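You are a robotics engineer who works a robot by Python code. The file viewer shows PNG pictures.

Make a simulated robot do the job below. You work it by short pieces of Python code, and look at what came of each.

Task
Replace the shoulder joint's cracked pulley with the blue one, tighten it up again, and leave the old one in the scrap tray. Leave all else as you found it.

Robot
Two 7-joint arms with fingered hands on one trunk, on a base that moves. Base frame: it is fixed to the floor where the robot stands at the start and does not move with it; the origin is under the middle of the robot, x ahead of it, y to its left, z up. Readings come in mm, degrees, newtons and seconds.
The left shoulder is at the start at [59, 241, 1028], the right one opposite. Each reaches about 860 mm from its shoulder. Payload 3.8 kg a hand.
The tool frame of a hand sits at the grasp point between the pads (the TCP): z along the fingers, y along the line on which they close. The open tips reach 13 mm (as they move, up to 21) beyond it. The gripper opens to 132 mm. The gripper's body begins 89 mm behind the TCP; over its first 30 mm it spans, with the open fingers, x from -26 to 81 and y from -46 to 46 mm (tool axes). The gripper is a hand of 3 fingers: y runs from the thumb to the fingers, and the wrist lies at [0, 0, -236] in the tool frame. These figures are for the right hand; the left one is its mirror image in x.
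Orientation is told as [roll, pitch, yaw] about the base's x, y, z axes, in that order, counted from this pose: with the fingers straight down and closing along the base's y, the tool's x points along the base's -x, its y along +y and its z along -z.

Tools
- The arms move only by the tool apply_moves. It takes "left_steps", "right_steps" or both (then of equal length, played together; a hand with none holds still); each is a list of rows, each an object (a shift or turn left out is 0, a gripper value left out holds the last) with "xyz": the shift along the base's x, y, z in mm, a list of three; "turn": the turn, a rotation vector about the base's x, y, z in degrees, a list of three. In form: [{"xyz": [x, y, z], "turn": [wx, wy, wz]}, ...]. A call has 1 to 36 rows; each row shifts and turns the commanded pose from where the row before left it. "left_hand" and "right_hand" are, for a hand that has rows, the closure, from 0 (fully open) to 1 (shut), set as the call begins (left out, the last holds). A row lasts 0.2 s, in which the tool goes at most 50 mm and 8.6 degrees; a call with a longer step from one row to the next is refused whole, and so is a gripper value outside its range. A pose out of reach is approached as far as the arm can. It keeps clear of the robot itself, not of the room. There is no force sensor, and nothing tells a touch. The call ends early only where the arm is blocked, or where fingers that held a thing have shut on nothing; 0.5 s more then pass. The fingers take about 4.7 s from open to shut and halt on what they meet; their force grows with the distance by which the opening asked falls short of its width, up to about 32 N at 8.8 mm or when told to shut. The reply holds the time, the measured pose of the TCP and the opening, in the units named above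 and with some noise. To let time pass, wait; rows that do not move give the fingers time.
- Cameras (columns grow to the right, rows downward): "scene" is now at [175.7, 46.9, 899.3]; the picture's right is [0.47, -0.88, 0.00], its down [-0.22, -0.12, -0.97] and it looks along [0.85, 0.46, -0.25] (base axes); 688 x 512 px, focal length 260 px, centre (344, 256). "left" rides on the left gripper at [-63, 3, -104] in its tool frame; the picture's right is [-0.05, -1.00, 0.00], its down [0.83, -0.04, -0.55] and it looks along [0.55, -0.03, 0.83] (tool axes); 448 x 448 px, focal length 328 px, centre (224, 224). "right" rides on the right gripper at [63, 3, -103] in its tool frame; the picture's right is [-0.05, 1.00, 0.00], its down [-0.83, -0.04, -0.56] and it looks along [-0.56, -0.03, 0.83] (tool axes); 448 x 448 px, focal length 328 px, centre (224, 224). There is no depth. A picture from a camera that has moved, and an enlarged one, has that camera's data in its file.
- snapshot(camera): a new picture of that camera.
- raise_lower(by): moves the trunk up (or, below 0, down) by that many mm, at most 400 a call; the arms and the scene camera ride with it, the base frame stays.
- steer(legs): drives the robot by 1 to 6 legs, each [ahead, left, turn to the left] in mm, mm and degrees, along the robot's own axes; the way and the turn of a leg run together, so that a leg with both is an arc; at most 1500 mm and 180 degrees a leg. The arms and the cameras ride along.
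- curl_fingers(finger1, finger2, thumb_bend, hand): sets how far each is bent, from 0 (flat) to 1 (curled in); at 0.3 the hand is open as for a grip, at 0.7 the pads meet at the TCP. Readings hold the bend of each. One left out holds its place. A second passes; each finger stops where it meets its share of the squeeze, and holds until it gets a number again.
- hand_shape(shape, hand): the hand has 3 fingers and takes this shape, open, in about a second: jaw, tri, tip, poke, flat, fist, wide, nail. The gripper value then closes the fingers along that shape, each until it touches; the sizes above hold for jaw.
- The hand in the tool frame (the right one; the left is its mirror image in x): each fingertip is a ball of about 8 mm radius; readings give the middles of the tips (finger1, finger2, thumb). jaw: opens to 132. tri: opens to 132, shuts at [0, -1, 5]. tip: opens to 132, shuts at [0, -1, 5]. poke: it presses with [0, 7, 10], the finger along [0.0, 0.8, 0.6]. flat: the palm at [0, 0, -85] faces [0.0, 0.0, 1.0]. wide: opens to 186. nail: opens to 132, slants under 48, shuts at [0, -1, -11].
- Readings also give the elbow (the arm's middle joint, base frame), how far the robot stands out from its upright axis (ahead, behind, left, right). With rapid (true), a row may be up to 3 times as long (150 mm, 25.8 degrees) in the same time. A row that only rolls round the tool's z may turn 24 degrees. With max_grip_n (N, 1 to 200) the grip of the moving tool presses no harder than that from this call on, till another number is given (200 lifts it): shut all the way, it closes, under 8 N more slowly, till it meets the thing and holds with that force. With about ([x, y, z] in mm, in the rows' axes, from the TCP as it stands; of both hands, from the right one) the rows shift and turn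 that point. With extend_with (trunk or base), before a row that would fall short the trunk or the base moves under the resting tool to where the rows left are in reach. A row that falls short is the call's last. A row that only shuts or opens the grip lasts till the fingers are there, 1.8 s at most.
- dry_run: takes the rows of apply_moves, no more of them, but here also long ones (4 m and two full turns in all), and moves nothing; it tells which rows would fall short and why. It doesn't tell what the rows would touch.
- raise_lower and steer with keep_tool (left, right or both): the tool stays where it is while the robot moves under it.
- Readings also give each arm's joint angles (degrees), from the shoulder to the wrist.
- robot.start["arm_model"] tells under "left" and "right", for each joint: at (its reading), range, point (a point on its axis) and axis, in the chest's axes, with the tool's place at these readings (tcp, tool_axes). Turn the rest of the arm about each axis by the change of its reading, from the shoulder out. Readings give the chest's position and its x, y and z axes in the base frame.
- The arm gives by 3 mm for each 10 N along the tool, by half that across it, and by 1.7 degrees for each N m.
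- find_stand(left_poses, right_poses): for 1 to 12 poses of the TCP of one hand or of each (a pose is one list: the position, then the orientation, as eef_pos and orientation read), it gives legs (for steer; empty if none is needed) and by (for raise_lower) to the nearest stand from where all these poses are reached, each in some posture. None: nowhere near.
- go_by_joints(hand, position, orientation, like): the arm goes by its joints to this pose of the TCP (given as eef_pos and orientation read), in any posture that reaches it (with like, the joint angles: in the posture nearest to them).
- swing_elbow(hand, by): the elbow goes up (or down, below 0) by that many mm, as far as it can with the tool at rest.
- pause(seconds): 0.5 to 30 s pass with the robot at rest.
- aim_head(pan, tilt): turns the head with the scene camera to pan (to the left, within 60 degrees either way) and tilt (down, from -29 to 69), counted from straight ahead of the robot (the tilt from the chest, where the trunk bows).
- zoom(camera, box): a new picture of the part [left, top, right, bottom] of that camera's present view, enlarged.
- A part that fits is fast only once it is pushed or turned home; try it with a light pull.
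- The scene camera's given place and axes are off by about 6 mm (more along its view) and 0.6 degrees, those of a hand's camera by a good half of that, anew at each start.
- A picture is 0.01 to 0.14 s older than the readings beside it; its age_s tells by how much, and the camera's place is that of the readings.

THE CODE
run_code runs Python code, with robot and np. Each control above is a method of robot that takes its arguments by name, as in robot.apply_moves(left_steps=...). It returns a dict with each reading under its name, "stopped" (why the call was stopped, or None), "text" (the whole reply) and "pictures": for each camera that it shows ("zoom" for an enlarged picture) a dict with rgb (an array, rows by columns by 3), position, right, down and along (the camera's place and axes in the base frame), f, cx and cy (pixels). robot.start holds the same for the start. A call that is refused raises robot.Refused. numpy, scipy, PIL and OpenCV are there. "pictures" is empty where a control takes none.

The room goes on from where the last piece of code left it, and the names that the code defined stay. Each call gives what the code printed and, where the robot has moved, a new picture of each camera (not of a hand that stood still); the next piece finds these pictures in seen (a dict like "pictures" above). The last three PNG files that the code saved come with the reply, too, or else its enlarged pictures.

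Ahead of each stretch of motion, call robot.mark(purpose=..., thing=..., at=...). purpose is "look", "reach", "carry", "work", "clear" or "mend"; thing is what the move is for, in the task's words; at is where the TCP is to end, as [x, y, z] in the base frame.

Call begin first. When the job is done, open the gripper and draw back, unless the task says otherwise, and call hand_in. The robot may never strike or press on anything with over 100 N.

Request:
begin()

```text
The code runs in /workdir/runs/start0.
t: 0.0
left_eef_pos: [342.9, 439.1, 1019.5]
left_orientation: [0.1, 0.0, 0.1]
left_width: 131.8
left_shape: jaw
left_bend: [0.3, 0.3, 0.3]
left_fingertips: [[-12.1, 72.8, 5.5], [12.4, 74.0, 5.0], [0.6, -74.9, 4.4]]
left_joint angles: [-46.7, 101.5, 109.7, 107.4, -65.3, 115.2, -59.7]
left_elbow: [104.6, 547.1, 1114.6]
right_eef_pos: [366.0, 59.9, 1047.4]
right_orientation: [0.1, 0.0, -0.2]
right_width: 132.0
right_shape: jaw
right_bend: [0.3, 0.3, 0.3]
right_fingertips: [[12.5, 73.7, 4.6], [-12.0, 74.7, 5.1], [-0.3, -74.7, 4.3]]
right_joint angles: [138.3, 30.5, -52.1, 93.7, 112.3, -113.7, 12.8]
right_elbow: [401.0, -205.9, 1150.0]
trunk travel left (down, up): [-325.0, 157.0]
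robot x, y, heading: [-1.0, -1.3, 0.0]
stands out: [465.0, 284.0, 619.0, 297.0]
chest position: [50.6, 0.3, 1026.0]
chest axes: [[0.8577, 0.0, -0.5142], [0.0, 1.0, 0.0], [0.5142, 0.0, 0.8577]]
head pan, tilt: [28.3, 14.2]
at 0 s; pictures: scene, right, left
```

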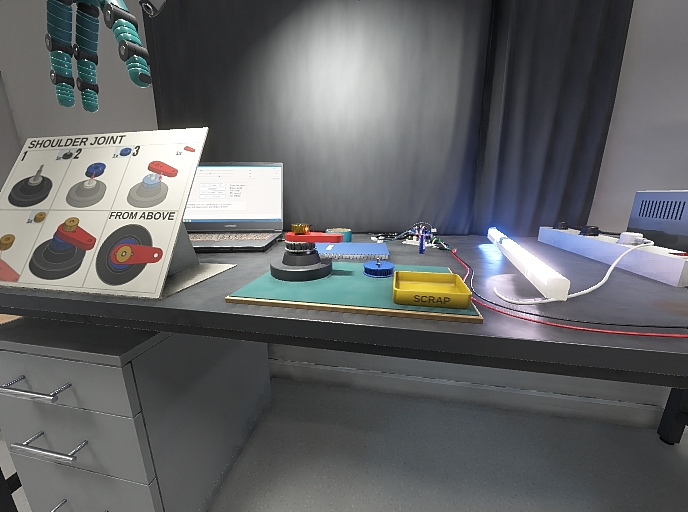

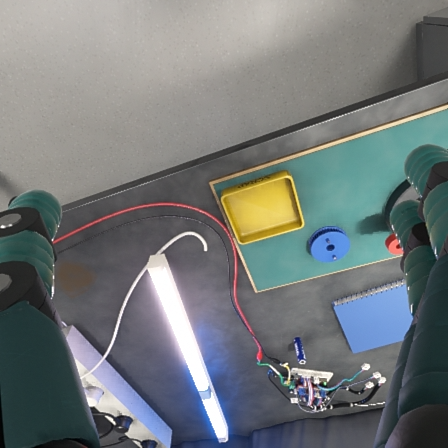

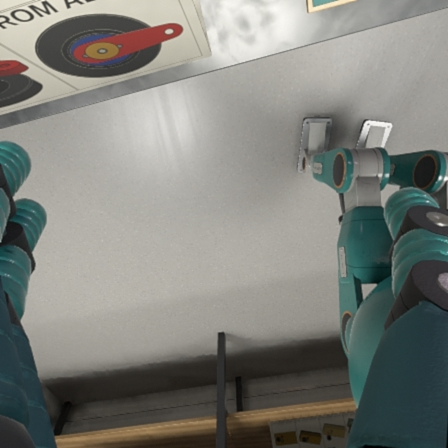

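```python
from PIL import Image
import os
def save(p,name): Image.fromarray(np.asarray(p['rgb']).astype(np.uint8)).save(name)
z=robot.zoom(camera='scene',box=[0,115,220,305]); save(z['pictures']['zoom'],'a.png')
z=robot.zoom(camera='scene',box=[255,205,365,295]); save(z['pictures']['zoom'],'b.png')
z=robot.zoom(camera='scene',box=[345,230,485,330]); save(z['pictures']['zoom'],'c.png')
print({k:v for k,v in z['pictures']['zoom'].items() if k!='rgb'}, z['pictures']['zoom']['rgb'].shape)
print(robot.start.keys())
print(robot.start['arm_model'])
for k,p in robot.start['pictures'].items(): print(k,{a:b for a,b in p.items() if a!='rgb'})
```

```text
{'position': array([175.7,  46.9, 899.3]), 'right': array([ 0.4734, -0.8808,  0.    ]), 'down': array([-0.2161, -0.1162, -0.9694]), 'along': array([ 0.8539,  0.459 , -0.2454]), 'f': 1279.5, 'cx': -4.9, 'cy': 138.1, 'age_s': 0.051} (512, 688, 3)
dict_keys(['stopped', 'text', 't', 'left_eef_pos', 'left_orientation', 'left_width', 'left_shape', 'left_bend', 'left_fingertips', 'left_joint angles', 'left_elbow', 'right_eef_pos', 'right_orientation', 'right_width', 'right_shape', 'right_bend', 'right_fingertips', 'right_joint angles', 'right_elbow', 'trunk travel left (down, up)', 'robot x, y, heading', 'stands out', 'chest position', 'chest axes', 'head pan, tilt', 'pictures', 'arm_model'])
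{'left': {'at': [-46.71, 101.49, 109.69, 107.42, -65.31, 115.16, -59.74], 'range': [[-66.0, 170.0], [-23.0, 147.0], [-147.0, 147.0], [2.0, 144.0], [-164.0, 164.0], [-115.0, 115.0], [-172.0, 172.0]], 'point': [[20.0, 173.9, 0.0], [5.2, 241.0, 6.1], [-1.8, 334.9, 28.3], [-4.8, 548.9, 105.8], [40.2, 531.3, 193.1], [131.6, 439.1, 348.3], [159.9, 439.1, 301.1]], 'axis': [[0.0, -0.9553, -0.2955], [0.6857, 0.2151, -0.6954], [0.0723, -0.9707, -0.229], [0.8896, 0.1666, -0.4252], [-0.4519, 0.4556, -0.7669], [0.4316, 0.8641, 0.2591], [-0.5145, -0.0001, 0.8575]], 'slides': [False, False, False, False, False, False, False], 'tcp': [253.2, 439.2, 145.6], 'tool_axes': [[-0.8575, -0.0006, -0.5145], [-0.0006, 1.0, -0.0002], [0.5145, 0.0001, -0.8575]]}, 'right': {'at': [138.33, 30.53, -52.12, 93.72, 112.32, -113.72, 12.79], 'range': [[-66.0, 170.0], [-23.0, 147.0], [-147.0, 147.0], [2.0, 144.0], [-164.0, 164.0], [-115.0, 115.0], [-172.0, 172.0]], 'point': [[20.0, -173.9, 0.0], [33.6, -232.4, 34.0], [96.1, -232.9, 107.8], [232.1, -207.7, 288.6], [214.5, -121.1, 334.8], [137.8, 59.6, 383.9], [166.1, 59.6, 336.7]], 'axis': [[0.0, -0.9553, 0.2955], [0.747, -0.1965, -0.6351], [0.6469, -0.0056, 0.7626], [-0.6838, -0.4469, 0.5768], [-0.3789, 0.893, 0.2428], [0.8366, 0.2183, 0.5025], [0.5147, 0.0011, -0.8574]], 'slides': [False, False, False, False, False, False, False], 'tcp': [259.5, 59.8, 181.3], 'tool_axes': [[-0.8574, 0.0032, -0.5147], [0.0022, 1.0, 0.0025], [0.5147, 0.0011, -0.8574]]}}
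scene {'position': array([175.7,  46.9, 899.3]), 'right': array([ 0.4734, -0.8808,  0.    ]), 'down': array([-0.2161, -0.1162, -0.9694]), 'along': array([ 0.8539,  0.459 , -0.2454]), 'f': 260.4, 'cx': 344.0, 'cy': 256.0, 'age_s': 0.051}
right {'position': array([ 304.5,   61.4, 1151.4]), 'right': array([0.0549, 0.9985, 0.0015]), 'down': array([ 0.8304, -0.0465,  0.5552]), 'along': array([ 0.5544, -0.0292, -0.8317]), 'f': 328.1, 'cx': 224.0, 'cy': 224.0, 'age_s': 0.046}
left {'position': array([ 405.6,  442.7, 1122.3]), 'right': array([ 5.300e-02, -9.986e-01,  1.000e-04]), 'down': array([-0.8309, -0.0441,  0.5547]), 'along': array([-0.5538, -0.0295, -0.8321]), 'f': 328.1, 'cx': 224.0, 'cy': 224.0, 'age_s': 0.042}
at 0 s; pictures: a.png, b.png, c.png
```

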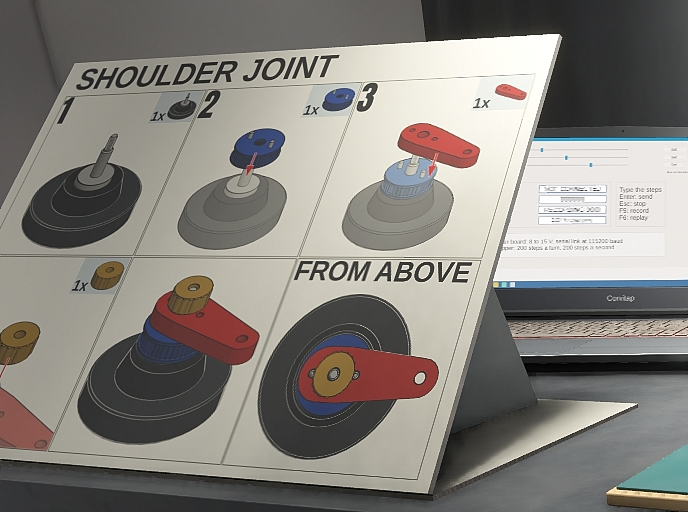

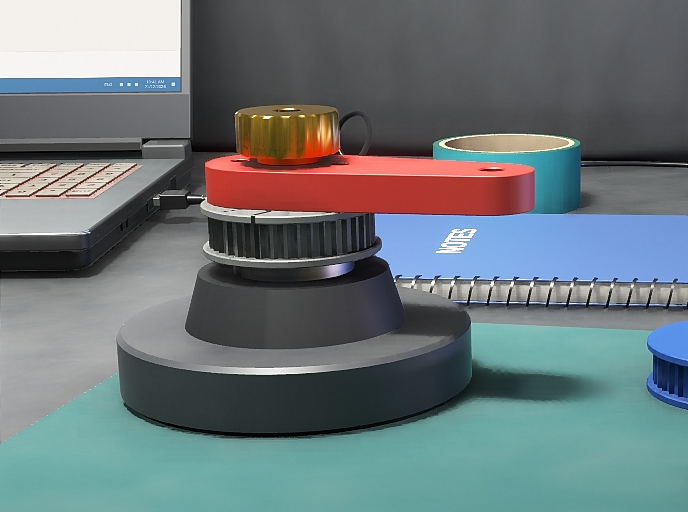

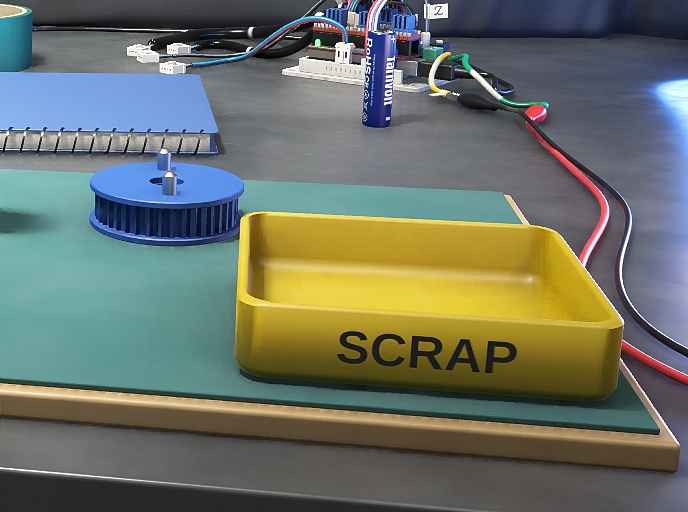

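```python
z=robot.zoom(camera='scene',box=[0,140,110,215]); save(z['pictures']['zoom'],'a.png')
z=robot.zoom(camera='scene',box=[100,135,210,215]); save(z['pictures']['zoom'],'b.png')
z=robot.zoom(camera='scene',box=[0,205,110,290]); save(z['pictures']['zoom'],'c.png')
```

```text
at 0 s; pictures: a.png, b.png, c.png
```

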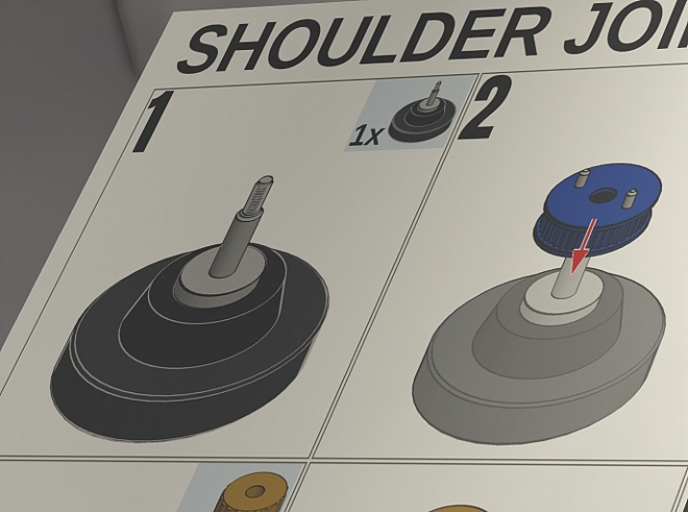

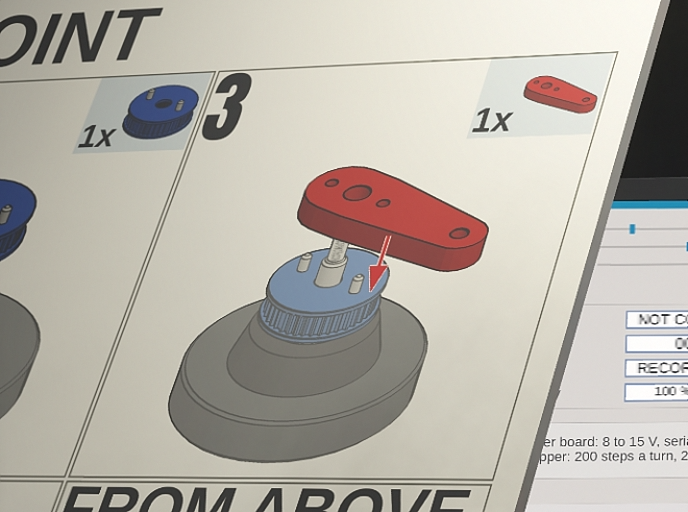

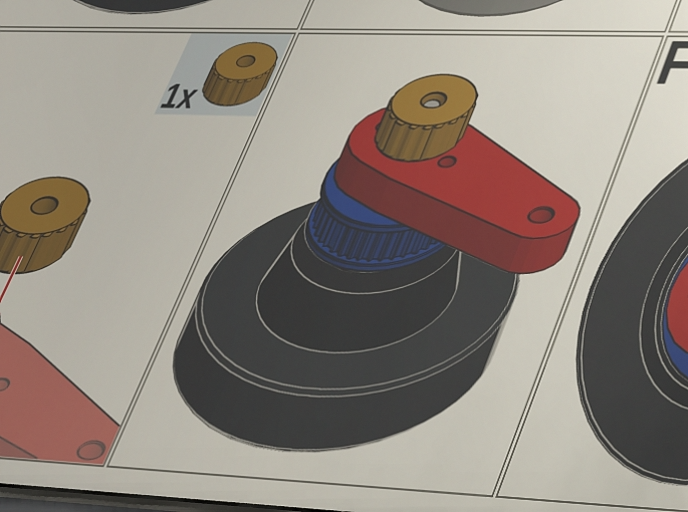

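```python
z=robot.zoom(camera='right',box=[200,130,448,378]); save(z['pictures']['zoom'],'a.png'); zr0=z['pictures']['zoom']
z=robot.zoom(camera='right',box=[292,208,367,283]); save(z['pictures']['zoom'],'b.png'); zr1=z['pictures']['zoom']
z=robot.zoom(camera='left',box=[20,0,200,120]); save(z['pictures']['zoom'],'c.png')
for p in (zr0,zr1): print({k:v for k,v in p.items() if k!='rgb'},p['rgb'].shape)
```

```text
{'position': array([ 304.5,   61.4, 1151.4]), 'right': array([0.0549, 0.9985, 0.0015]), 'down': array([ 0.8304, -0.0465,  0.5552]), 'along': array([ 0.5544, -0.0292, -0.8317]), 'f': 592.7, 'cx': 43.4, 'cy': 169.8, 'age_s': 0.046} (448, 448, 3)
{'position': array([ 304.5,   61.4, 1151.4]), 'right': array([0.0549, 0.9985, 0.0015]), 'down': array([ 0.8304, -0.0465,  0.5552]), 'along': array([ 0.5544, -0.0292, -0.8317]), 'f': 1959.9, 'cx': -406.2, 'cy': 95.6, 'age_s': 0.046} (448, 448, 3)
at 0 s; pictures: a.png, b.png, c.png
```

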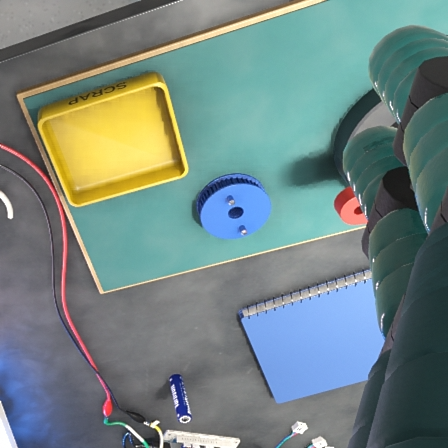

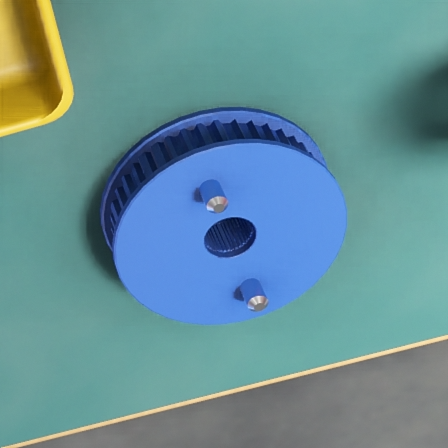

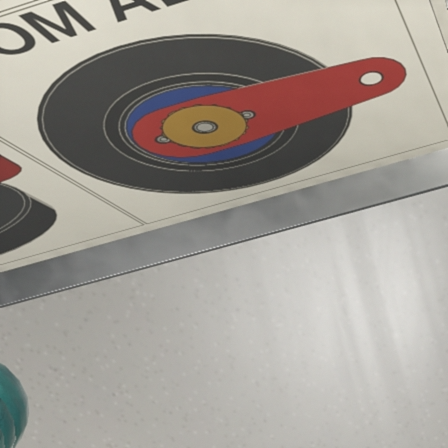

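```python
import cv2
from scipy.spatial.transform import Rotation as Rot
from scipy.optimize import least_squares
np.set_printoptions(precision=2,suppress=True,linewidth=160)
def ray(p,u,v):
    d=np.array(p['along'])+np.array(p['right'])*(u-p['cx'])/p['f']+np.array(p['down'])*(v-p['cy'])/p['f']
    return np.array(p['position'],float),d/np.linalg.norm(d)
def onz(p,u,v,z):
    o,d=ray(p,u,v); return o+d*(z-o[2])/d[2]
def proj(p,X):
    X=np.asarray(X,float)-p['position']; w=X@p['along']
    return np.stack([p['cx']+p['f']*(X@p['right'])/w,p['cy']+p['f']*(X@p['down'])/w],-1)
def tri(*obs):
    A=np.zeros((3,3));b=np.zeros(3);rs=[]
    for p,u,v in obs:
        o,d=ray(p,u,v);M=np.eye(3)-np.outer(d,d);A+=M;b+=M@o;rs.append((o,M))
    X=np.linalg.solve(A,b);return X,[round(float(np.linalg.norm(M@(X-o))),2) for o,M in rs]
def Z(cam,box,name=None):
    p=robot.zoom(camera=cam,box=[int(b) for b in box])['pictures']['zoom']
    if name: save(p,name)
    return p
s_blue=Z('scene',[350,248,406,290],'a.png')
s_j=Z('scene',[272,215,348,272],'b.png')
s_all=Z('scene',[215,180,495,388],'c.png')
for p in (s_blue,s_j,s_all): print(p['f'],p['cx'],p['cy'])
S0=robot.start['pictures']['scene'];R0=robot.start['pictures']['right'];L0=robot.start['pictures']['left']
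```

```text
3174.0 -70.5 97.5
2338.8 649.4 368.3
639.8 317.0 187.2
at 0 s; pictures: a.png, b.png, c.png
```

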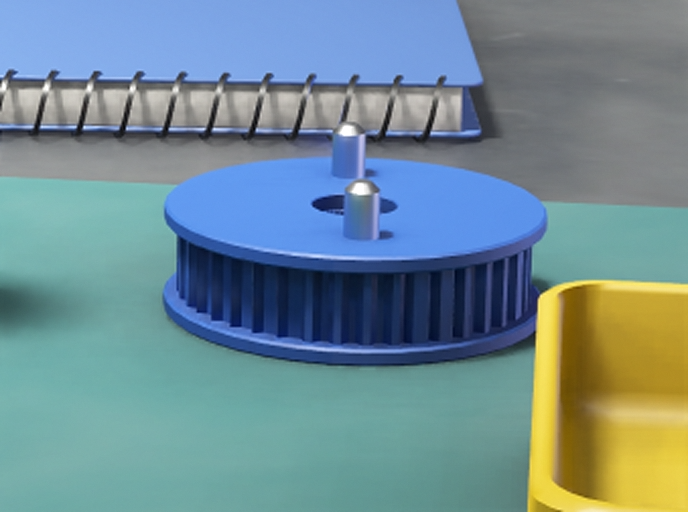

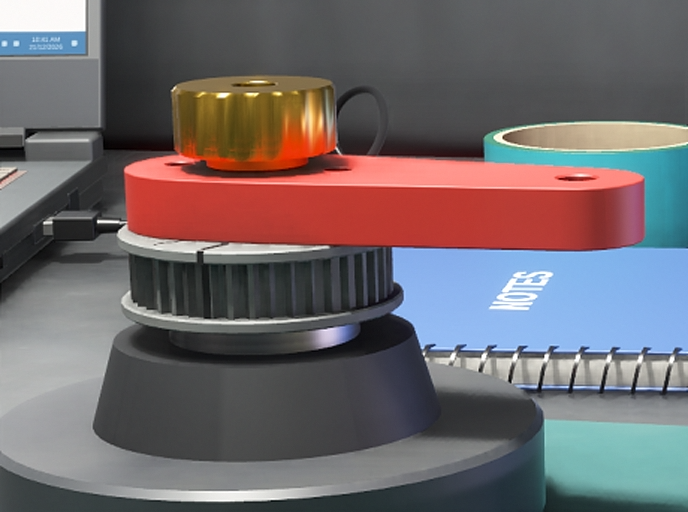

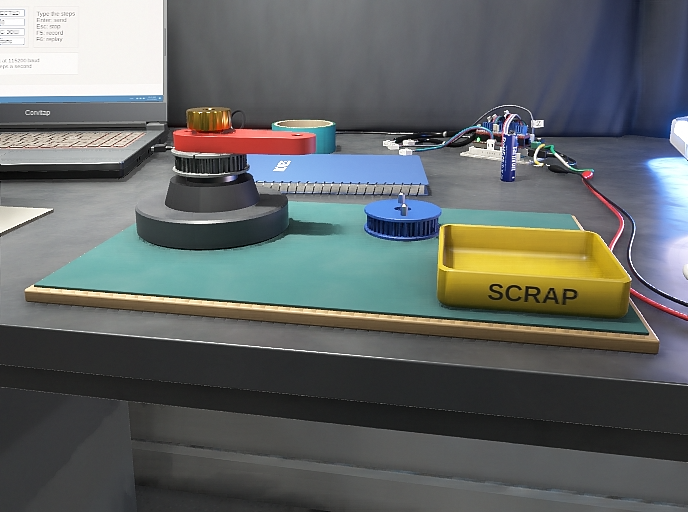

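```python
print('pin near',tri((s_blue,362,182),(zr1,217,205.5)))
print('pin far',tri((s_blue,348.5,124),(zr1,258,304)))
print('hole',tri((s_blue,355,204),(zr1,230,237)))
zr2=Z('right',[365,175,448,275],'a.png')
zr3=Z('right',[200,160,320,300],'b.png')
print('mat near right',tri((s_all,659,341),(zr0,17,94)))
print('mat far right',tri((s_all,574,215),(zr0,101,293)))
```

```text
pin near (array([595.  , 198.45, 774.72]), [2.61, 2.61])
pin far (array([626.83, 212.62, 774.26]), [2.68, 2.68])
hole (array([611.68, 205.75, 766.18]), [2.44, 2.44])
mat near right (array([501.92,  33.01, 751.48]), [1.6, 1.6])
mat far right (array([715.13,  96.56, 749.54]), [2.54, 2.54])
at 0 s; pictures: a.png, b.png
```

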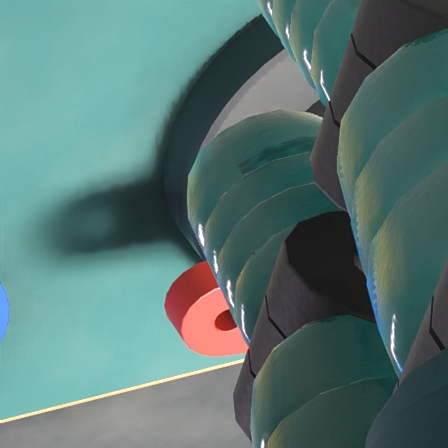

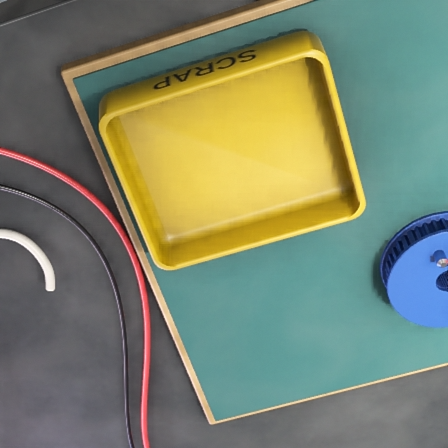

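```python
print('link hole',tri((s_j,576,178),(zr2,228,320)))
zm=750
for nm,uv in dict(nl=(26,291),nr=(659,341),fr=(574,215),basefront=(211,249)).items(): print(nm,onz(s_all,*uv,zm))
for uv in [(100,117),(318,47),(366,212),(162,272)]: print('tray',onz(zr3,*uv,775))
print(tri((s_all,440,225),(zr3,362,214)),tri((s_all,629,283),(zr3,103,117)))
# base
o,d1=ray(s_all,135.5,212);o,d2=ray(s_all,289,205)
a1=np.arctan2(d1[1],d1[0]);a2=np.arctan2(d2[1],d2[0]);ha=(a1-a2)/2
fr=np.linalg.norm((onz(s_all,211,249,zm)-o)[:2])
D=fr/(1-np.sin(ha));print('D',D,'R',D*np.sin(ha),'c',o[:2]+D*np.array([np.cos((a1+a2)/2),np.sin((a1+a2)/2)]))
def atD(p,u,v,D):
    o,d=ray(p,u,v);return o+d*D/np.linalg.norm(d[:2])
def wid(p,l,r,D):
    A=atD(p,*l,D);B=atD(p,*r,D);return (A+B)/2,np.linalg.norm(A-B)
print('nut top',wid(s_j,(171.5,87),(334,85),D))
print('nut bot',wid(s_j,(175,150),(337,148),D))
print('nut boss',wid(s_j,(205,164),(309,163),D))
print('pulley top',wid(s_j,(117,233),(400,229),D))
print('pulley bot',wid(s_j,(122,305),(404,297),D))
print('collar',wid(s_j,(169,337),(360,335),D))
print('cone top',wid(s_j,(112,342),(414,330),D))
print('link top',atD(s_j,256,165,D))
Db=np.linalg.norm((np.array([611.7,205.7])-o[:2]))
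print('blue',wid(s_blue,(164,209),(548,211),Db),wid(s_blue,(163,305),(548,307),Db),wid(s_blue,(312,204),(397,204),Db),wid(s_blue,(344,215),(380,215),Db-17))
```

```text
link hole (array([569.09, 271.45, 822.61]), [2.88, 2.88])
nl [399.47 358.63 750.  ]
nr [504.93  34.49 750.  ]
fr [712.97  98.9  750.  ]
basefront [508.   308.35 750.  ]
tray [512.17  46.96 775.  ]
tray [485.76 134.11 775.  ]
tray [565.38 159.22 775.  ]
tray [593.07  70.11 775.  ]
(array([567.38, 161.88, 772.24]), [3.69, 3.69]) (array([512.5 ,  49.47, 774.39]), [1.3, 1.3])
D 480.83337472540467 R 58.01465013821922 c [555.67 341.55]
nut top (array([554.99, 341.99, 838.41]), np.float64(32.501599880704866))
nut bot (array([555.07, 341.88, 825.54]), np.float64(32.62177624089937))
nut boss (array([555.21, 341.96, 822.52]), np.float64(20.981237125726423))
pulley top (array([554.61, 341.52, 808.64]), np.float64(57.42048728138941))
pulley bot (array([554.8 , 341.26, 793.89]), np.float64(57.686649567772264))
collar (array([555.09, 341.66, 786.32]), np.float64(39.24138394789065))
cone top (array([554.54, 341.39, 786.48]), np.float64(62.00919862325623))
link top [555.15 342.23 822.2 ]
blue (array([609.99, 207.79, 765.73]), np.float64(57.24906338844013)) (array([610.12, 207.4 , 750.61]), np.float64(57.83850124380028)) (array([610.77, 208.1 , 766.43]), np.float64(12.690398085829035)) (array([595.26, 201.14, 769.67]), np.float64(5.179384976221592))
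at 0 s; pictures: none, as the robot has not moved
```

```python
zb=Z('scene',[0,115,255,305],'a.png')
zh=Z('scene',[20,0,180,120],'b.png')
print(zb['f'],zb['cx'],zb['cy'])
br=onz(S0,160,298,742);print('board bottom right',br,'back foot',onz(S0,236,265,742),'bottom left-ish',onz(S0,0,286,742))
print(tri((S0,160,298),(L0,212,56)))
n=np.array([np.cos(np.radians(18)),np.sin(np.radians(18)),0]);t=np.array([-n[1],n[0],0])
bf=onz(S0,236,265,742);e=(bf-br)/np.linalg.norm(bf-br);m=np.array([-e[1],e[0],0])
o,d=ray(S0,208,127);tr=o+d*((br-o)@m)/(d@m);print('top right',tr)
print('top left',onz(S0,27,137,tr[2]))
r=robot.dry_run(left_steps=[{'xyz':[150,-100,0]},{'xyz':[62,0,-100]},{'xyz':[0,0,-80]}]);print(r['text'])
```

```text
701.6 927.0 380.0
board bottom right [365.41 462.96 742.  ] back foot [542.35 509.54 742.  ] bottom left-ish [265.4  755.77 742.  ]
(array([361.27, 452.88, 745.69]), [0.41, 0.41])
top right [ 507.01  500.23 1008.31]
top left [ 383.32  920.92 1008.31]
every row is in reach
left fingertips at the last pose, as now bent (base frame): [[567.0, 413.0, 835.0], [543.0, 413.0, 835.0], [555.0, 264.0, 836.0]]
at 0 s; pictures: scene, a.png, b.png
```

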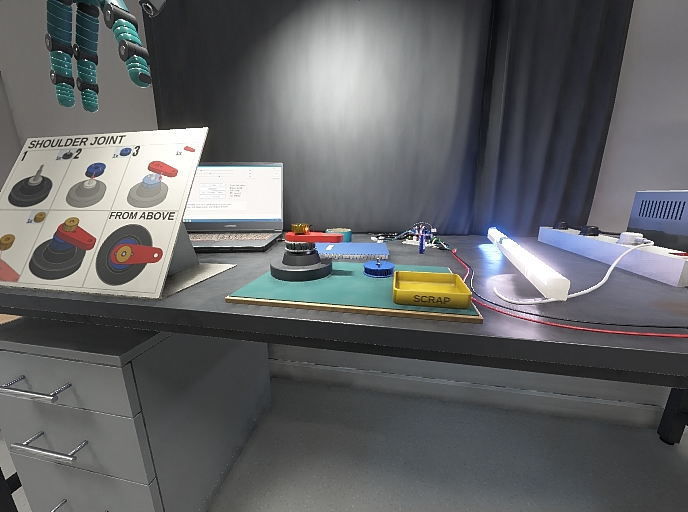

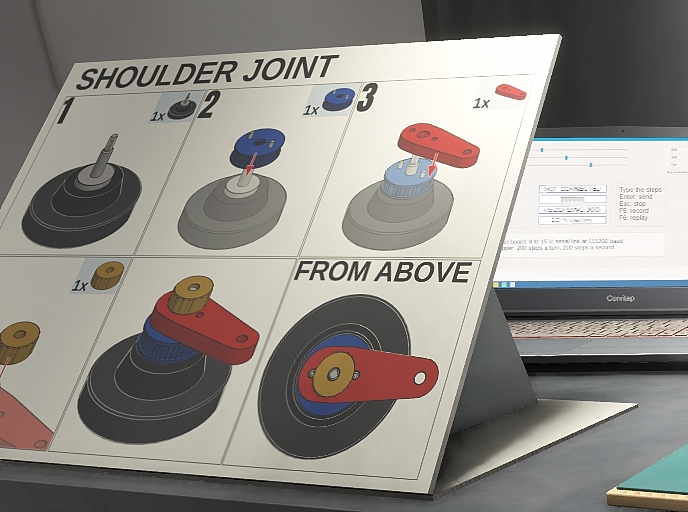

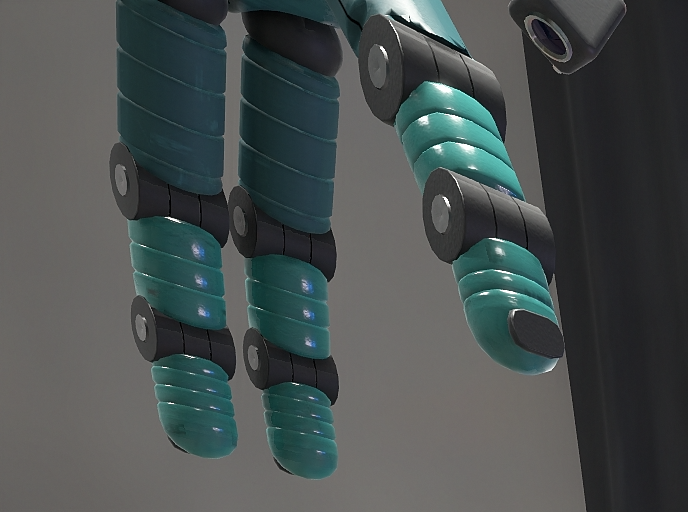

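```python
RT0=np.diag([-1.,1,-1])
def toolR(ori): return Rot.from_euler('xyz',ori,degrees=True).as_matrix()@RT0
cmd={'p':np.array(robot.start['left_eef_pos'],float),'yaw':0.0}
LOG=[]
def show(r):
    print({k:r[k] for k in ('t','stopped','left_eef_pos','left_orientation','left_width','left_bend','left_fingertips','left_joint angles','left_elbow') if k in r})
    print('  cmd',cmd['p'],round(cmd['yaw'],1))
def ease(n,ramp=0.3):
    t=(np.arange(n)+0.5)/n; v=np.minimum(1,np.minimum(t,1-t)/ramp); s=np.r_[0,np.cumsum(v)]; return s/s[-1]
def rows_path(pts,v=28,w=7.0,n=None,smooth=2,ramp=0.25):
    # pts: [x,y,z,yaw] corners, rounded off; the last is reached exactly
    P=np.array([np.r_[cmd['p'],cmd['yaw']]]+[list(p) for p in pts],float)
    for _ in range(smooth+1 if len(P)>2 else 0):
        Q=[P[0]]
        for i in range(len(P)-1):
            if i>0: Q.append(.75*P[i]+.25*P[i+1])
            if i<len(P)-2: Q.append(.25*P[i]+.75*P[i+1])
        Q.append(P[-1]);P=np.array(Q)
    d=np.diff(P,axis=0);c=np.maximum(np.linalg.norm(d[:,:3],axis=1)/v,np.abs(d[:,3])/w)+1e-9
    s=np.r_[0,np.cumsum(c)]
    if n is None: n=max(2,int(np.ceil(s[-1]/(1-ramp))))
    q=np.stack([np.interp(ease(n,ramp)*s[-1],s,P[:,k]) for k in range(4)],1)
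    return [{'xyz':[float(x) for x in e[:3]],'turn':[0,0,float(e[3])]} for e in np.diff(q,axis=0)]
def play(rows,hand=None,tag='',**kw):
    if hand is not None: kw['left_hand']=hand
    r=robot.apply_moves(left_steps=rows,**kw)
    for e in rows:
        cmd['p']=cmd['p']+np.array(e.get('xyz',[0,0,0]));cmd['yaw']+=e.get('turn',[0,0,0])[2]
    LOG.append((tag,r));show(r)
    if r['stopped']: print(r['text'])
    return r
rows=rows_path([[450,345,1000,-50],[555.5,340,945,-90],[555.5,340,895,-98]])
print(len(rows),robot.dry_run(left_steps=rows)['text'])
robot.mark(purpose='reach',thing='thumb nut of the shoulder joint',at=[555.5,340,843])
r=play(rows,hand=0.55,tag='hover nut')
l1=Z('left',[124,40,324,240],'a.png'); s1=Z('scene',[255,180,355,272],'b.png')
print(r['text'])
```

```text
20 every row is in reach
left fingertips at the last pose, as now bent (base frame): [[627.0, 318.0, 890.0], [631.0, 342.0, 890.0], [481.0, 351.0, 891.0]]
{'t': 4.4, 'stopped': None, 'left_eef_pos': [555.6, 339.4, 895.3], 'left_orientation': [0.2, 0.0, -98.1], 'left_width': 58.4, 'left_bend': [0.52, 0.52, 0.52], 'left_fingertips': [[-12.7, 37.0, 5.1], [11.7, 37.2, 4.8], [-0.1, -39.4, 3.7]], 'left_joint angles': [-48.5, 137.2, 85.8, 78.8, -72.3, 89.9, -159.7], 'left_elbow': [280.8, 456.0, 1123.7]}
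  cmd [555.5 340.  895. ] -98.0
t: 4.4
left_eef_pos: [555.6, 339.4, 895.3]
left_orientation: [0.2, 0.0, -98.1]
left_width: 58.4
left_shape: jaw
left_bend: [0.52, 0.52, 0.52]
left_fingertips: [[-12.7, 37.0, 5.1], [11.7, 37.2, 4.8], [-0.1, -39.4, 3.7]]
left_joint angles: [-48.5, 137.2, 85.8, 78.8, -72.3, 89.9, -159.7]
left_elbow: [280.8, 456.0, 1123.7]
right_eef_pos: [366.0, 59.9, 1047.4]
right_orientation: [0.1, 0.0, -0.2]
right_width: 132.0
right_shape: jaw
right_bend: [0.3, 0.3, 0.3]
right_fingertips: [[12.5, 73.7, 4.6], [-12.0, 74.7, 5.1], [-0.3, -74.7, 4.3]]
right_joint angles: [138.3, 30.5, -52.1, 93.7, 112.3, -113.7, 12.8]
right_elbow: [401.0, -205.9, 1150.0]
left joints allow a turn about the tool's z of: [10.0, -330.0]
trunk travel left (down, up): [-325.0, 157.0]
robot x, y, heading: [-1.0, -1.3, 0.0]
stands out: [626.0, 284.0, 531.0, 297.0]
chest position: [50.6, 0.3, 1026.1]
chest axes: [[0.8577, 0.0, -0.5141], [0.0, 1.0, 0.0], [0.5141, 0.0, 0.8577]]
head pan, tilt: [28.3, 14.2]
at 4 s; pictures: scene, left, a.png, b.png
```

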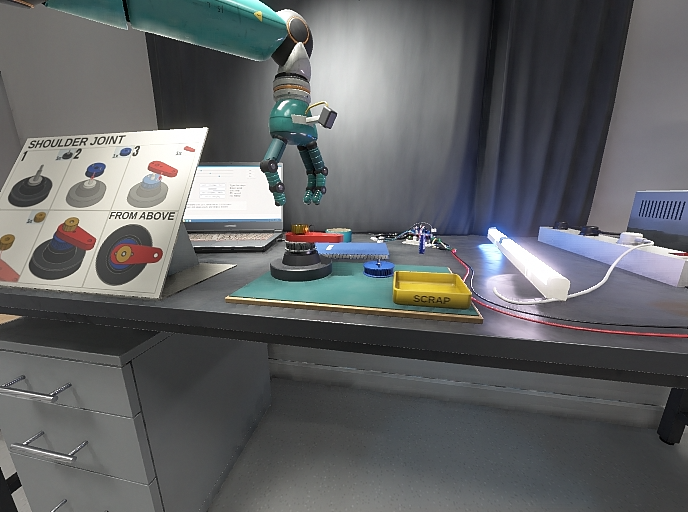

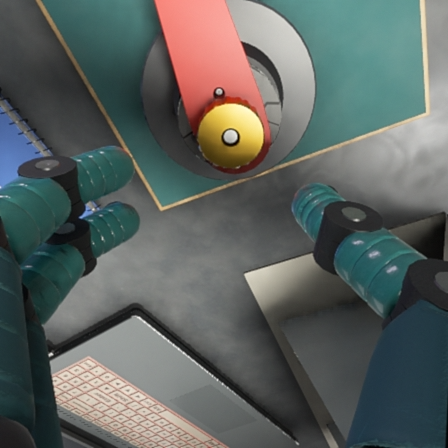

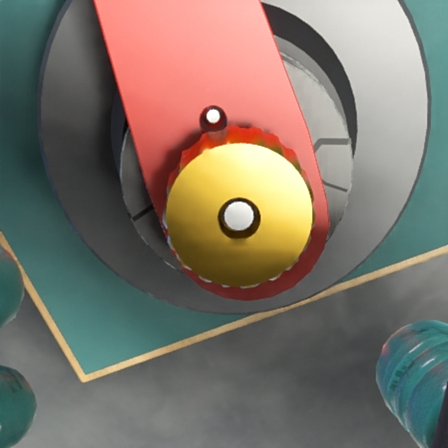

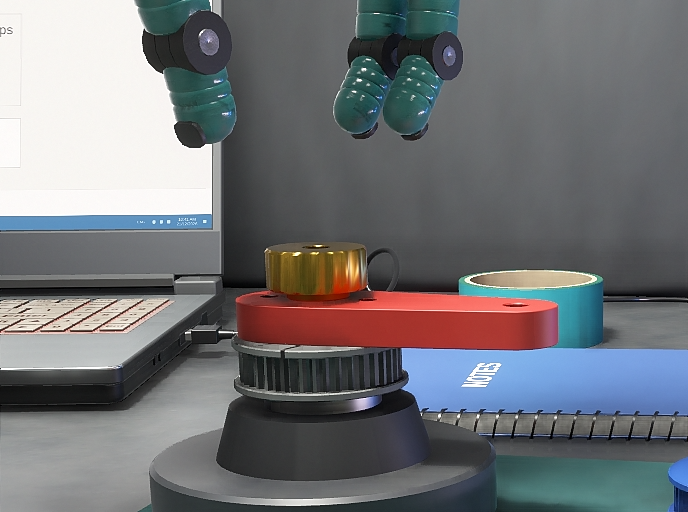

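```python
def tips(r,side='left'):
    return np.array(r[side+'_eef_pos'])+np.array(r[side+'_fingertips'])@toolR(r[side+'_orientation']).T
def circ(c,R,n=90): 
    a=np.linspace(0,2*np.pi,n);return np.array(c,float)+np.stack([R*np.cos(a),R*np.sin(a),0*a],1)
def overlay(p,name,curves=(),balls=(),pts=(),sc=2):
    im=cv2.resize(np.asarray(p['rgb']).astype(np.uint8),None,fx=sc,fy=sc,interpolation=cv2.INTER_CUBIC).copy()
    for c in curves:
        for q in proj(p,c)*sc: cv2.circle(im,(int(q[0]*16-8),int(q[1]*16-8)),12,(0,255,0),-1,cv2.LINE_AA,4)
    for b in balls:
        q=proj(p,b)*sc;rad=8*p['f']/((b-p['position'])@p['along'])*sc
        cv2.circle(im,(int(q[0]*16-8),int(q[1]*16-8)),int(rad*16),(255,0,255),1,cv2.LINE_AA,4)
    for b in pts:
        q=proj(p,b)*sc;cv2.drawMarker(im,(int(q[0]),int(q[1])),(255,255,0),cv2.MARKER_CROSS,14,1)
    Image.fromarray(im).save(name)
r1=r;L1=r['pictures']['left'] if 'left' in r['pictures'] else seen['left']
T=tips(r);print(T)
overlay(s1,'a.png',balls=T)
overlay(L1,'b.png',balls=T,curves=[circ([555.5,340,838.4],16)])
print(tri((l1,239.5,217.5),(s1,315,245.5)))
print(onz(l1,239.5,217.5,838.4))
l1n=Z('left',[190,90,270,170],'c.png')
print({k:v for k,v in L1.items() if k!='rgb'})
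```

```text
[[590.46 321.61 890.33]
 [594.09 345.74 890.63]
 [516.59 344.85 891.46]]
(array([549.52, 334.06, 839.61]), [3.05, 3.05])
[551.25 331.82 838.4 ]
{'position': array([549.6, 277.2, 997.9]), 'right': array([-1.  ,  0.09, -0.  ]), 'down': array([0.07, 0.83, 0.56]), 'along': array([ 0.05,  0.55, -0.83]), 'f': 328.1, 'cx': 224.0, 'cy': 224.0, 'age_s': 0.048}
at 4 s; pictures: a.png, b.png, c.png
```

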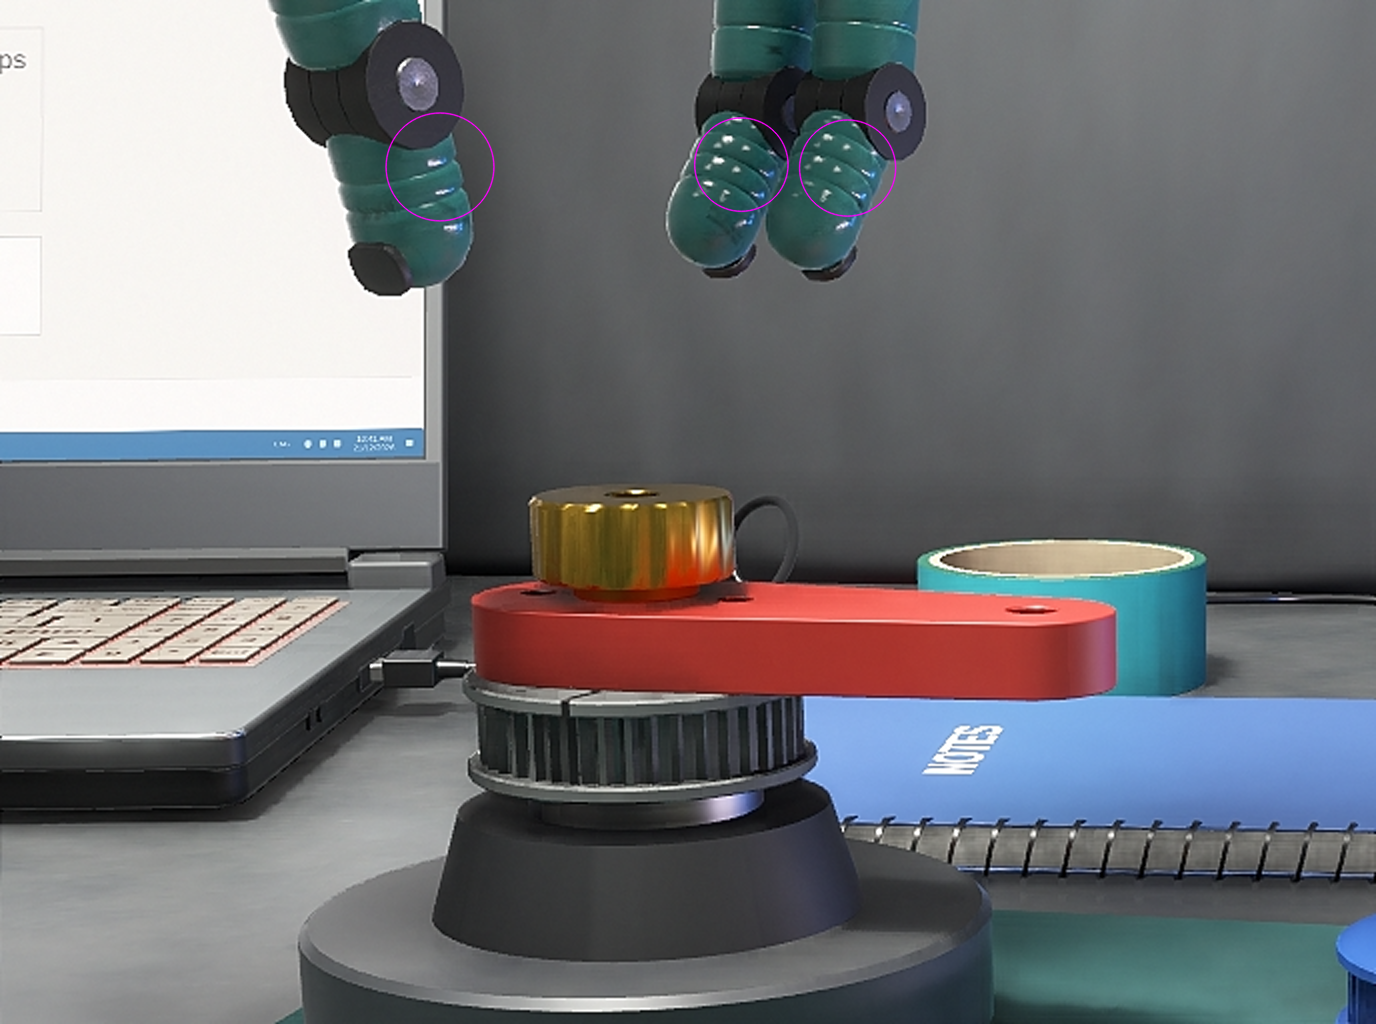

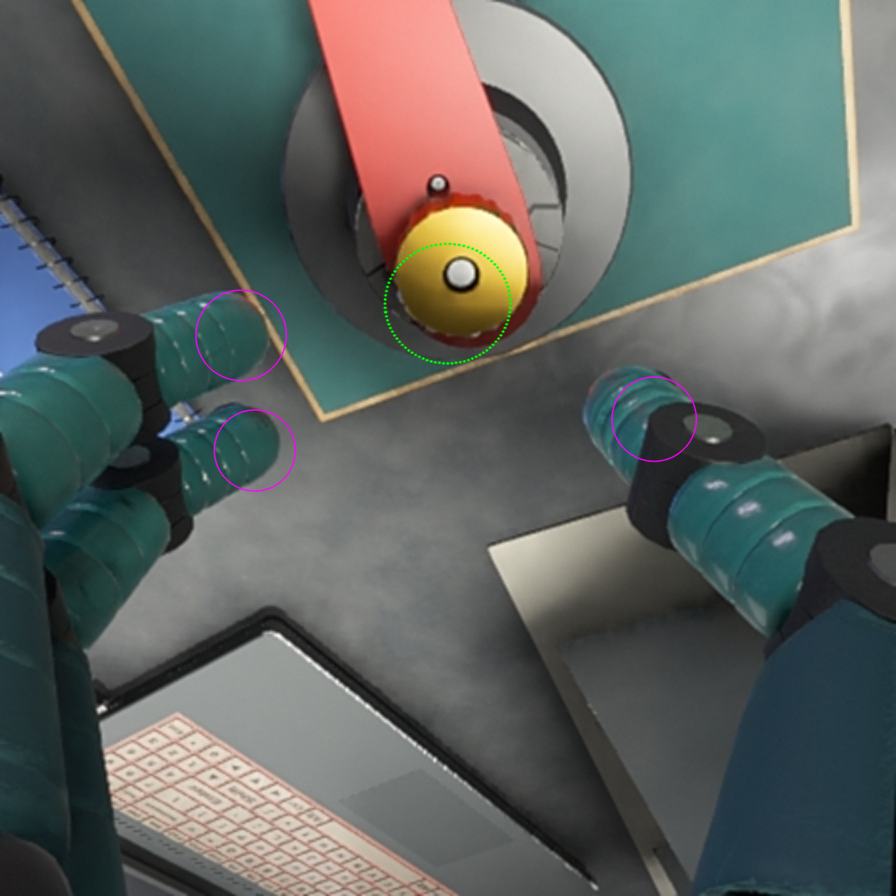

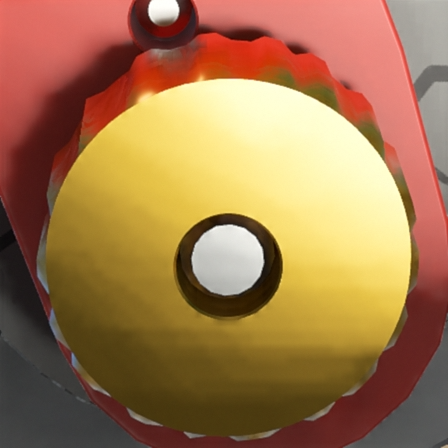

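```python
s1t=Z('scene',[272,176,330,219],'a.png')
l1f=Z('left',[85,135,205,255],'b.png')
l1t=Z('left',[280,170,355,245],'c.png')
```

```text
at 4 s; pictures: a.png, b.png, c.png
```

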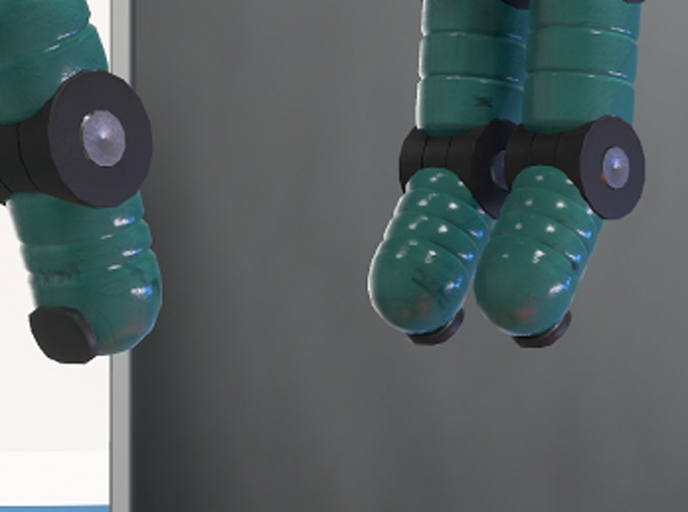

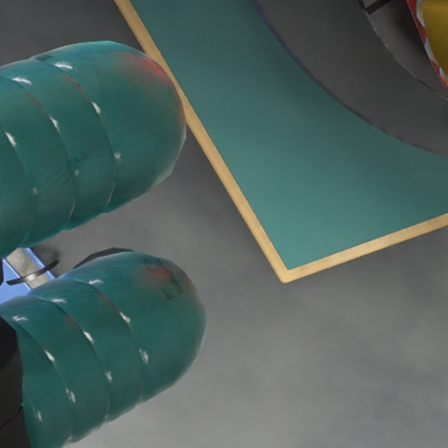

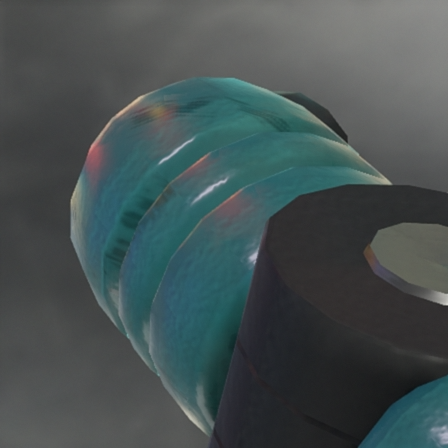

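```python
rs=[robot.snapshot(camera='left') for _ in range(6)]
for q in rs: print(q['pictures']['left']['position'],np.array(q['pictures']['left']['along'])*100,q.get('left_eef_pos'),q.get('left_orientation'),q.get('left_fingertips'))
print(rs[0]['text'])
```

```text
[549.6 277.2 997.9] [  5.06  55.28 -83.18] None None None
[549.6 277.2 997.9] [  5.06  55.28 -83.18] None None None
[549.6 277.2 997.9] [  5.06  55.28 -83.18] None None None
[549.6 277.2 997.9] [  5.06  55.28 -83.18] None None None
[549.6 277.2 997.9] [  5.06  55.28 -83.18] None None None
[549.6 277.2 997.9] [  5.06  55.28 -83.18] None None None
taken
at 4 s; pictures: none, as the robot has not moved
```

```python
CAL={k:np.zeros(6) for k in ('scene','left','right')}
def fix(p,cam,c=None):
    c=CAL[cam] if c is None else c
    M=np.stack([p['right'],p['down'],p['along']],1);M2=M@Rot.from_rotvec(np.radians(c[3:])).as_matrix()
    q=dict(p);q['position']=np.array(p['position'])+M@c[:3];q['right'],q['down'],q['along']=M2.T;return q
BALL=[] # cam,pic,centre key,edge points
KNOWN={}
def addtips(key,r):
    T=tips(r)
    for i in range(3): KNOWN[key+str(i)]=T[i]
addtips('a',r1);addtips('s',robot.start)
BALL+=[('scene',s1t,'a1',[(368.5,285),(374,307),(386,322),(403,332),(420,333),(372,265)]),
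('scene',s1t,'a0',[(474,286),(480,310),(494,327),(513,335),(530,335)]),
('scene',s1t,'a2',[(161.5,295),(157,317),(147,336),(130,349),(110,354)]),
('left',l1f,'a0',[(106,41),(140,50),(168,72),(183,103),(186,132),(175,164)]),
('left',l1f,'a1',[(138,251),(172,262),(196,288),(206,318),(202,347),(184,373)]),
('left',l1t,'a2',[(71,205),(71,235),(89,150),(112,119),(143,94),(195,77),(232,78)]),
('scene',zh,'s2',[(482,355),(500,368),(525,375),(548,370)]),
('scene',zh,'s0',[(338,455),(333,471),(315,480),(298,476)]),
('scene',zh,'s1',[(237,437),(232,451),(212,459),(192,455)])]
PT={'nut':[('left',l1n,228.5,267),('scene',s_j,254,83.5)],
'pinN':[('scene',s_blue,362,182),('right',zr1,217,205.5)],
'pinF':[('scene',s_blue,348.5,124),('right',zr1,258,304)],
'bhole':[('scene',s_blue,355,204),('right',zr1,230,237)],
'nr':[('scene',s_all,659,341),('right',zr3,62,71)],
'fr':[('scene',s_all,574,215),('right',zr3,210,423)],
'nl':[('scene',s_all,25,290),('left',L1,429.5,114.5),('left',L0,308,12)],
'lhole':[('scene',s_j,576,178),('right',zr2,228,320)],
'lpin':[('scene',s_j,339,168),('left',l1,213.5,119.5)],
'foot':[('scene',zb,638,405),('left',L1,244,272.5)],
}
X3={k:tri(*[(p,u,v) for c,p,u,v in o])[0] for k,o in PT.items()}
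def bundle(verbose=True):
    names=list(PT);kn=list(KNOWN);cams=list(CAL)
    for k in names:
        if k not in X3: X3[k]=tri(*[(fix(p,c),u,v) for c,p,u,v in PT[k]])[0]
    x0=np.r_[np.concatenate([CAL[c] for c in cams]),8.0,np.concatenate([X3[k] for k in names]),np.concatenate([KNOWN[k] for k in kn])]
    def un(x):
        C={c:x[6*i:6*i+6] for i,c in enumerate(cams)};R=x[18];Y=x[19:].reshape(-1,3)
        return C,R,dict(zip(names+kn,Y))
    def f(x,lab=None):
        C,R,Y=un(x);res=[]
        def add(v,l):
            res.extend(v)
            if lab is not None: lab.append((l,np.array(v)))
        for c in cams:
            s=1 if c=='scene' else .55
            add(C[c]/np.array([4,4,7,.45,.45,.45])/s,'prior '+c)
        add([(R-8)/.2],'R')
        for k in kn: add((Y[k]-KNOWN[k])/.5,'tip '+k)
        for c,p,k,E in BALL:
            q=fix(p,c,C[c]);v=[]
            for u,w in E:
                o,d=ray(q,u,w);v.append((np.linalg.norm(np.cross(Y[k]-o,d))-R)/(2.0*np.linalg.norm(Y[k]-o)/q['f']+.1))
            add(v,'ball '+c+k)
        for k in names:
            for c,p,u,v in PT[k]:
                add((proj(fix(p,c,C[c]),Y[k])-[u,v])/(0.6+p['f']/2000),k+' '+c)
        return np.array(res)
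    s=least_squares(f,x0,loss='soft_l1',f_scale=2);C,R,Y=un(s.x)
    sd=un(np.sqrt(np.diag(np.linalg.inv(s.jac.T@s.jac))))
    CAL.update(C);X3.update({k:Y[k] for k in names})
    if verbose:
        for c in cams: print(c,C[c],'+-',sd[0][c])
        print('R',R,'cost',s.cost)
        for k in names: print(k,Y[k],'+-',sd[2][k])
        lab=[];f(s.x,lab);print([(l,v) for l,v in lab if np.abs(v).max()>1.6])
bundle()
```

```text
scene [ 1.11 -4.59 -0.45  0.49  0.37  0.26] +- [1.4  2.05 1.13 0.23 0.17 0.16]
left [ 4.    1.08 -1.49 -0.13  0.02  0.34] +- [0.59 0.53 0.81 0.16 0.19 0.16]
right [ 0.5  -0.7  -3.86  0.04  0.05 -0.05] +- [1.57 2.17 2.32 0.24 0.18 0.22]
R 8.125953740770273 cost 14.710320634970582
nut [547.01 329.77 849.51] +- [0.34 0.36 0.51]
pinN [585.53 193.73 786.49] +- [4.94 1.93 1.73]
pinF [616.28 207.3  786.41] +- [5.4  2.11 1.72]
bhole [601.61 200.7  778.41] +- [5.21 2.04 1.82]
nr [495.64  32.86 761.57] +- [4.01 0.95 2.64]
fr [702.56  94.03 761.74] +- [7.01 1.23 2.48]
nl [403.43 357.91 758.63] +- [0.48 0.57 0.79]
lhole [560.19 264.56 833.56] +- [4.48 2.64 1.09]
lpin [550.88 313.02 833.42] +- [0.38 0.39 0.55]
foot [546.23 503.22 752.27] +- [0.99 1.42 1.32]
[('prior left', array([ 1.82,  0.49, -0.39, -0.51,  0.06,  1.36])), ('tip a0', array([-0.42,  1.92,  0.52]))]
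at 4 s; pictures: none, as the robot has not moved
```

```python
robot.mark(purpose='reach',thing='thumb nut of the shoulder joint',at=[547,330,850.5])
r=play(rows_path([[547,330.2,875,-100],[547,330.2,851,-102]],v=14),hand=0.65,tag='round nut')
r2=r
l2=Z('left',[164,150,284,270],'a.png'); s2=Z('scene',[272,205,336,253],'b.png')
print(l2['position'])
```

```text
{'t': 5.9, 'stopped': None, 'left_eef_pos': [546.1, 329.8, 851.3], 'left_orientation': [0.1, 0.1, -101.9], 'left_width': 47.0, 'left_bend': [0.56, 0.56, 0.55], 'left_fingertips': [[-11.5, 30.9, 4.9], [12.4, 30.7, 4.8], [0.0, -32.2, 3.9]], 'left_joint angles': [-51.4, 136.7, 83.2, 84.3, -73.3, 83.4, -160.1], 'left_elbow': [277.6, 462.2, 1112.8]}
  cmd [547.  330.2 851. ] -102.0
[536.3 267.9 953.8]
at 6 s; pictures: scene, left, a.png, b.png
```

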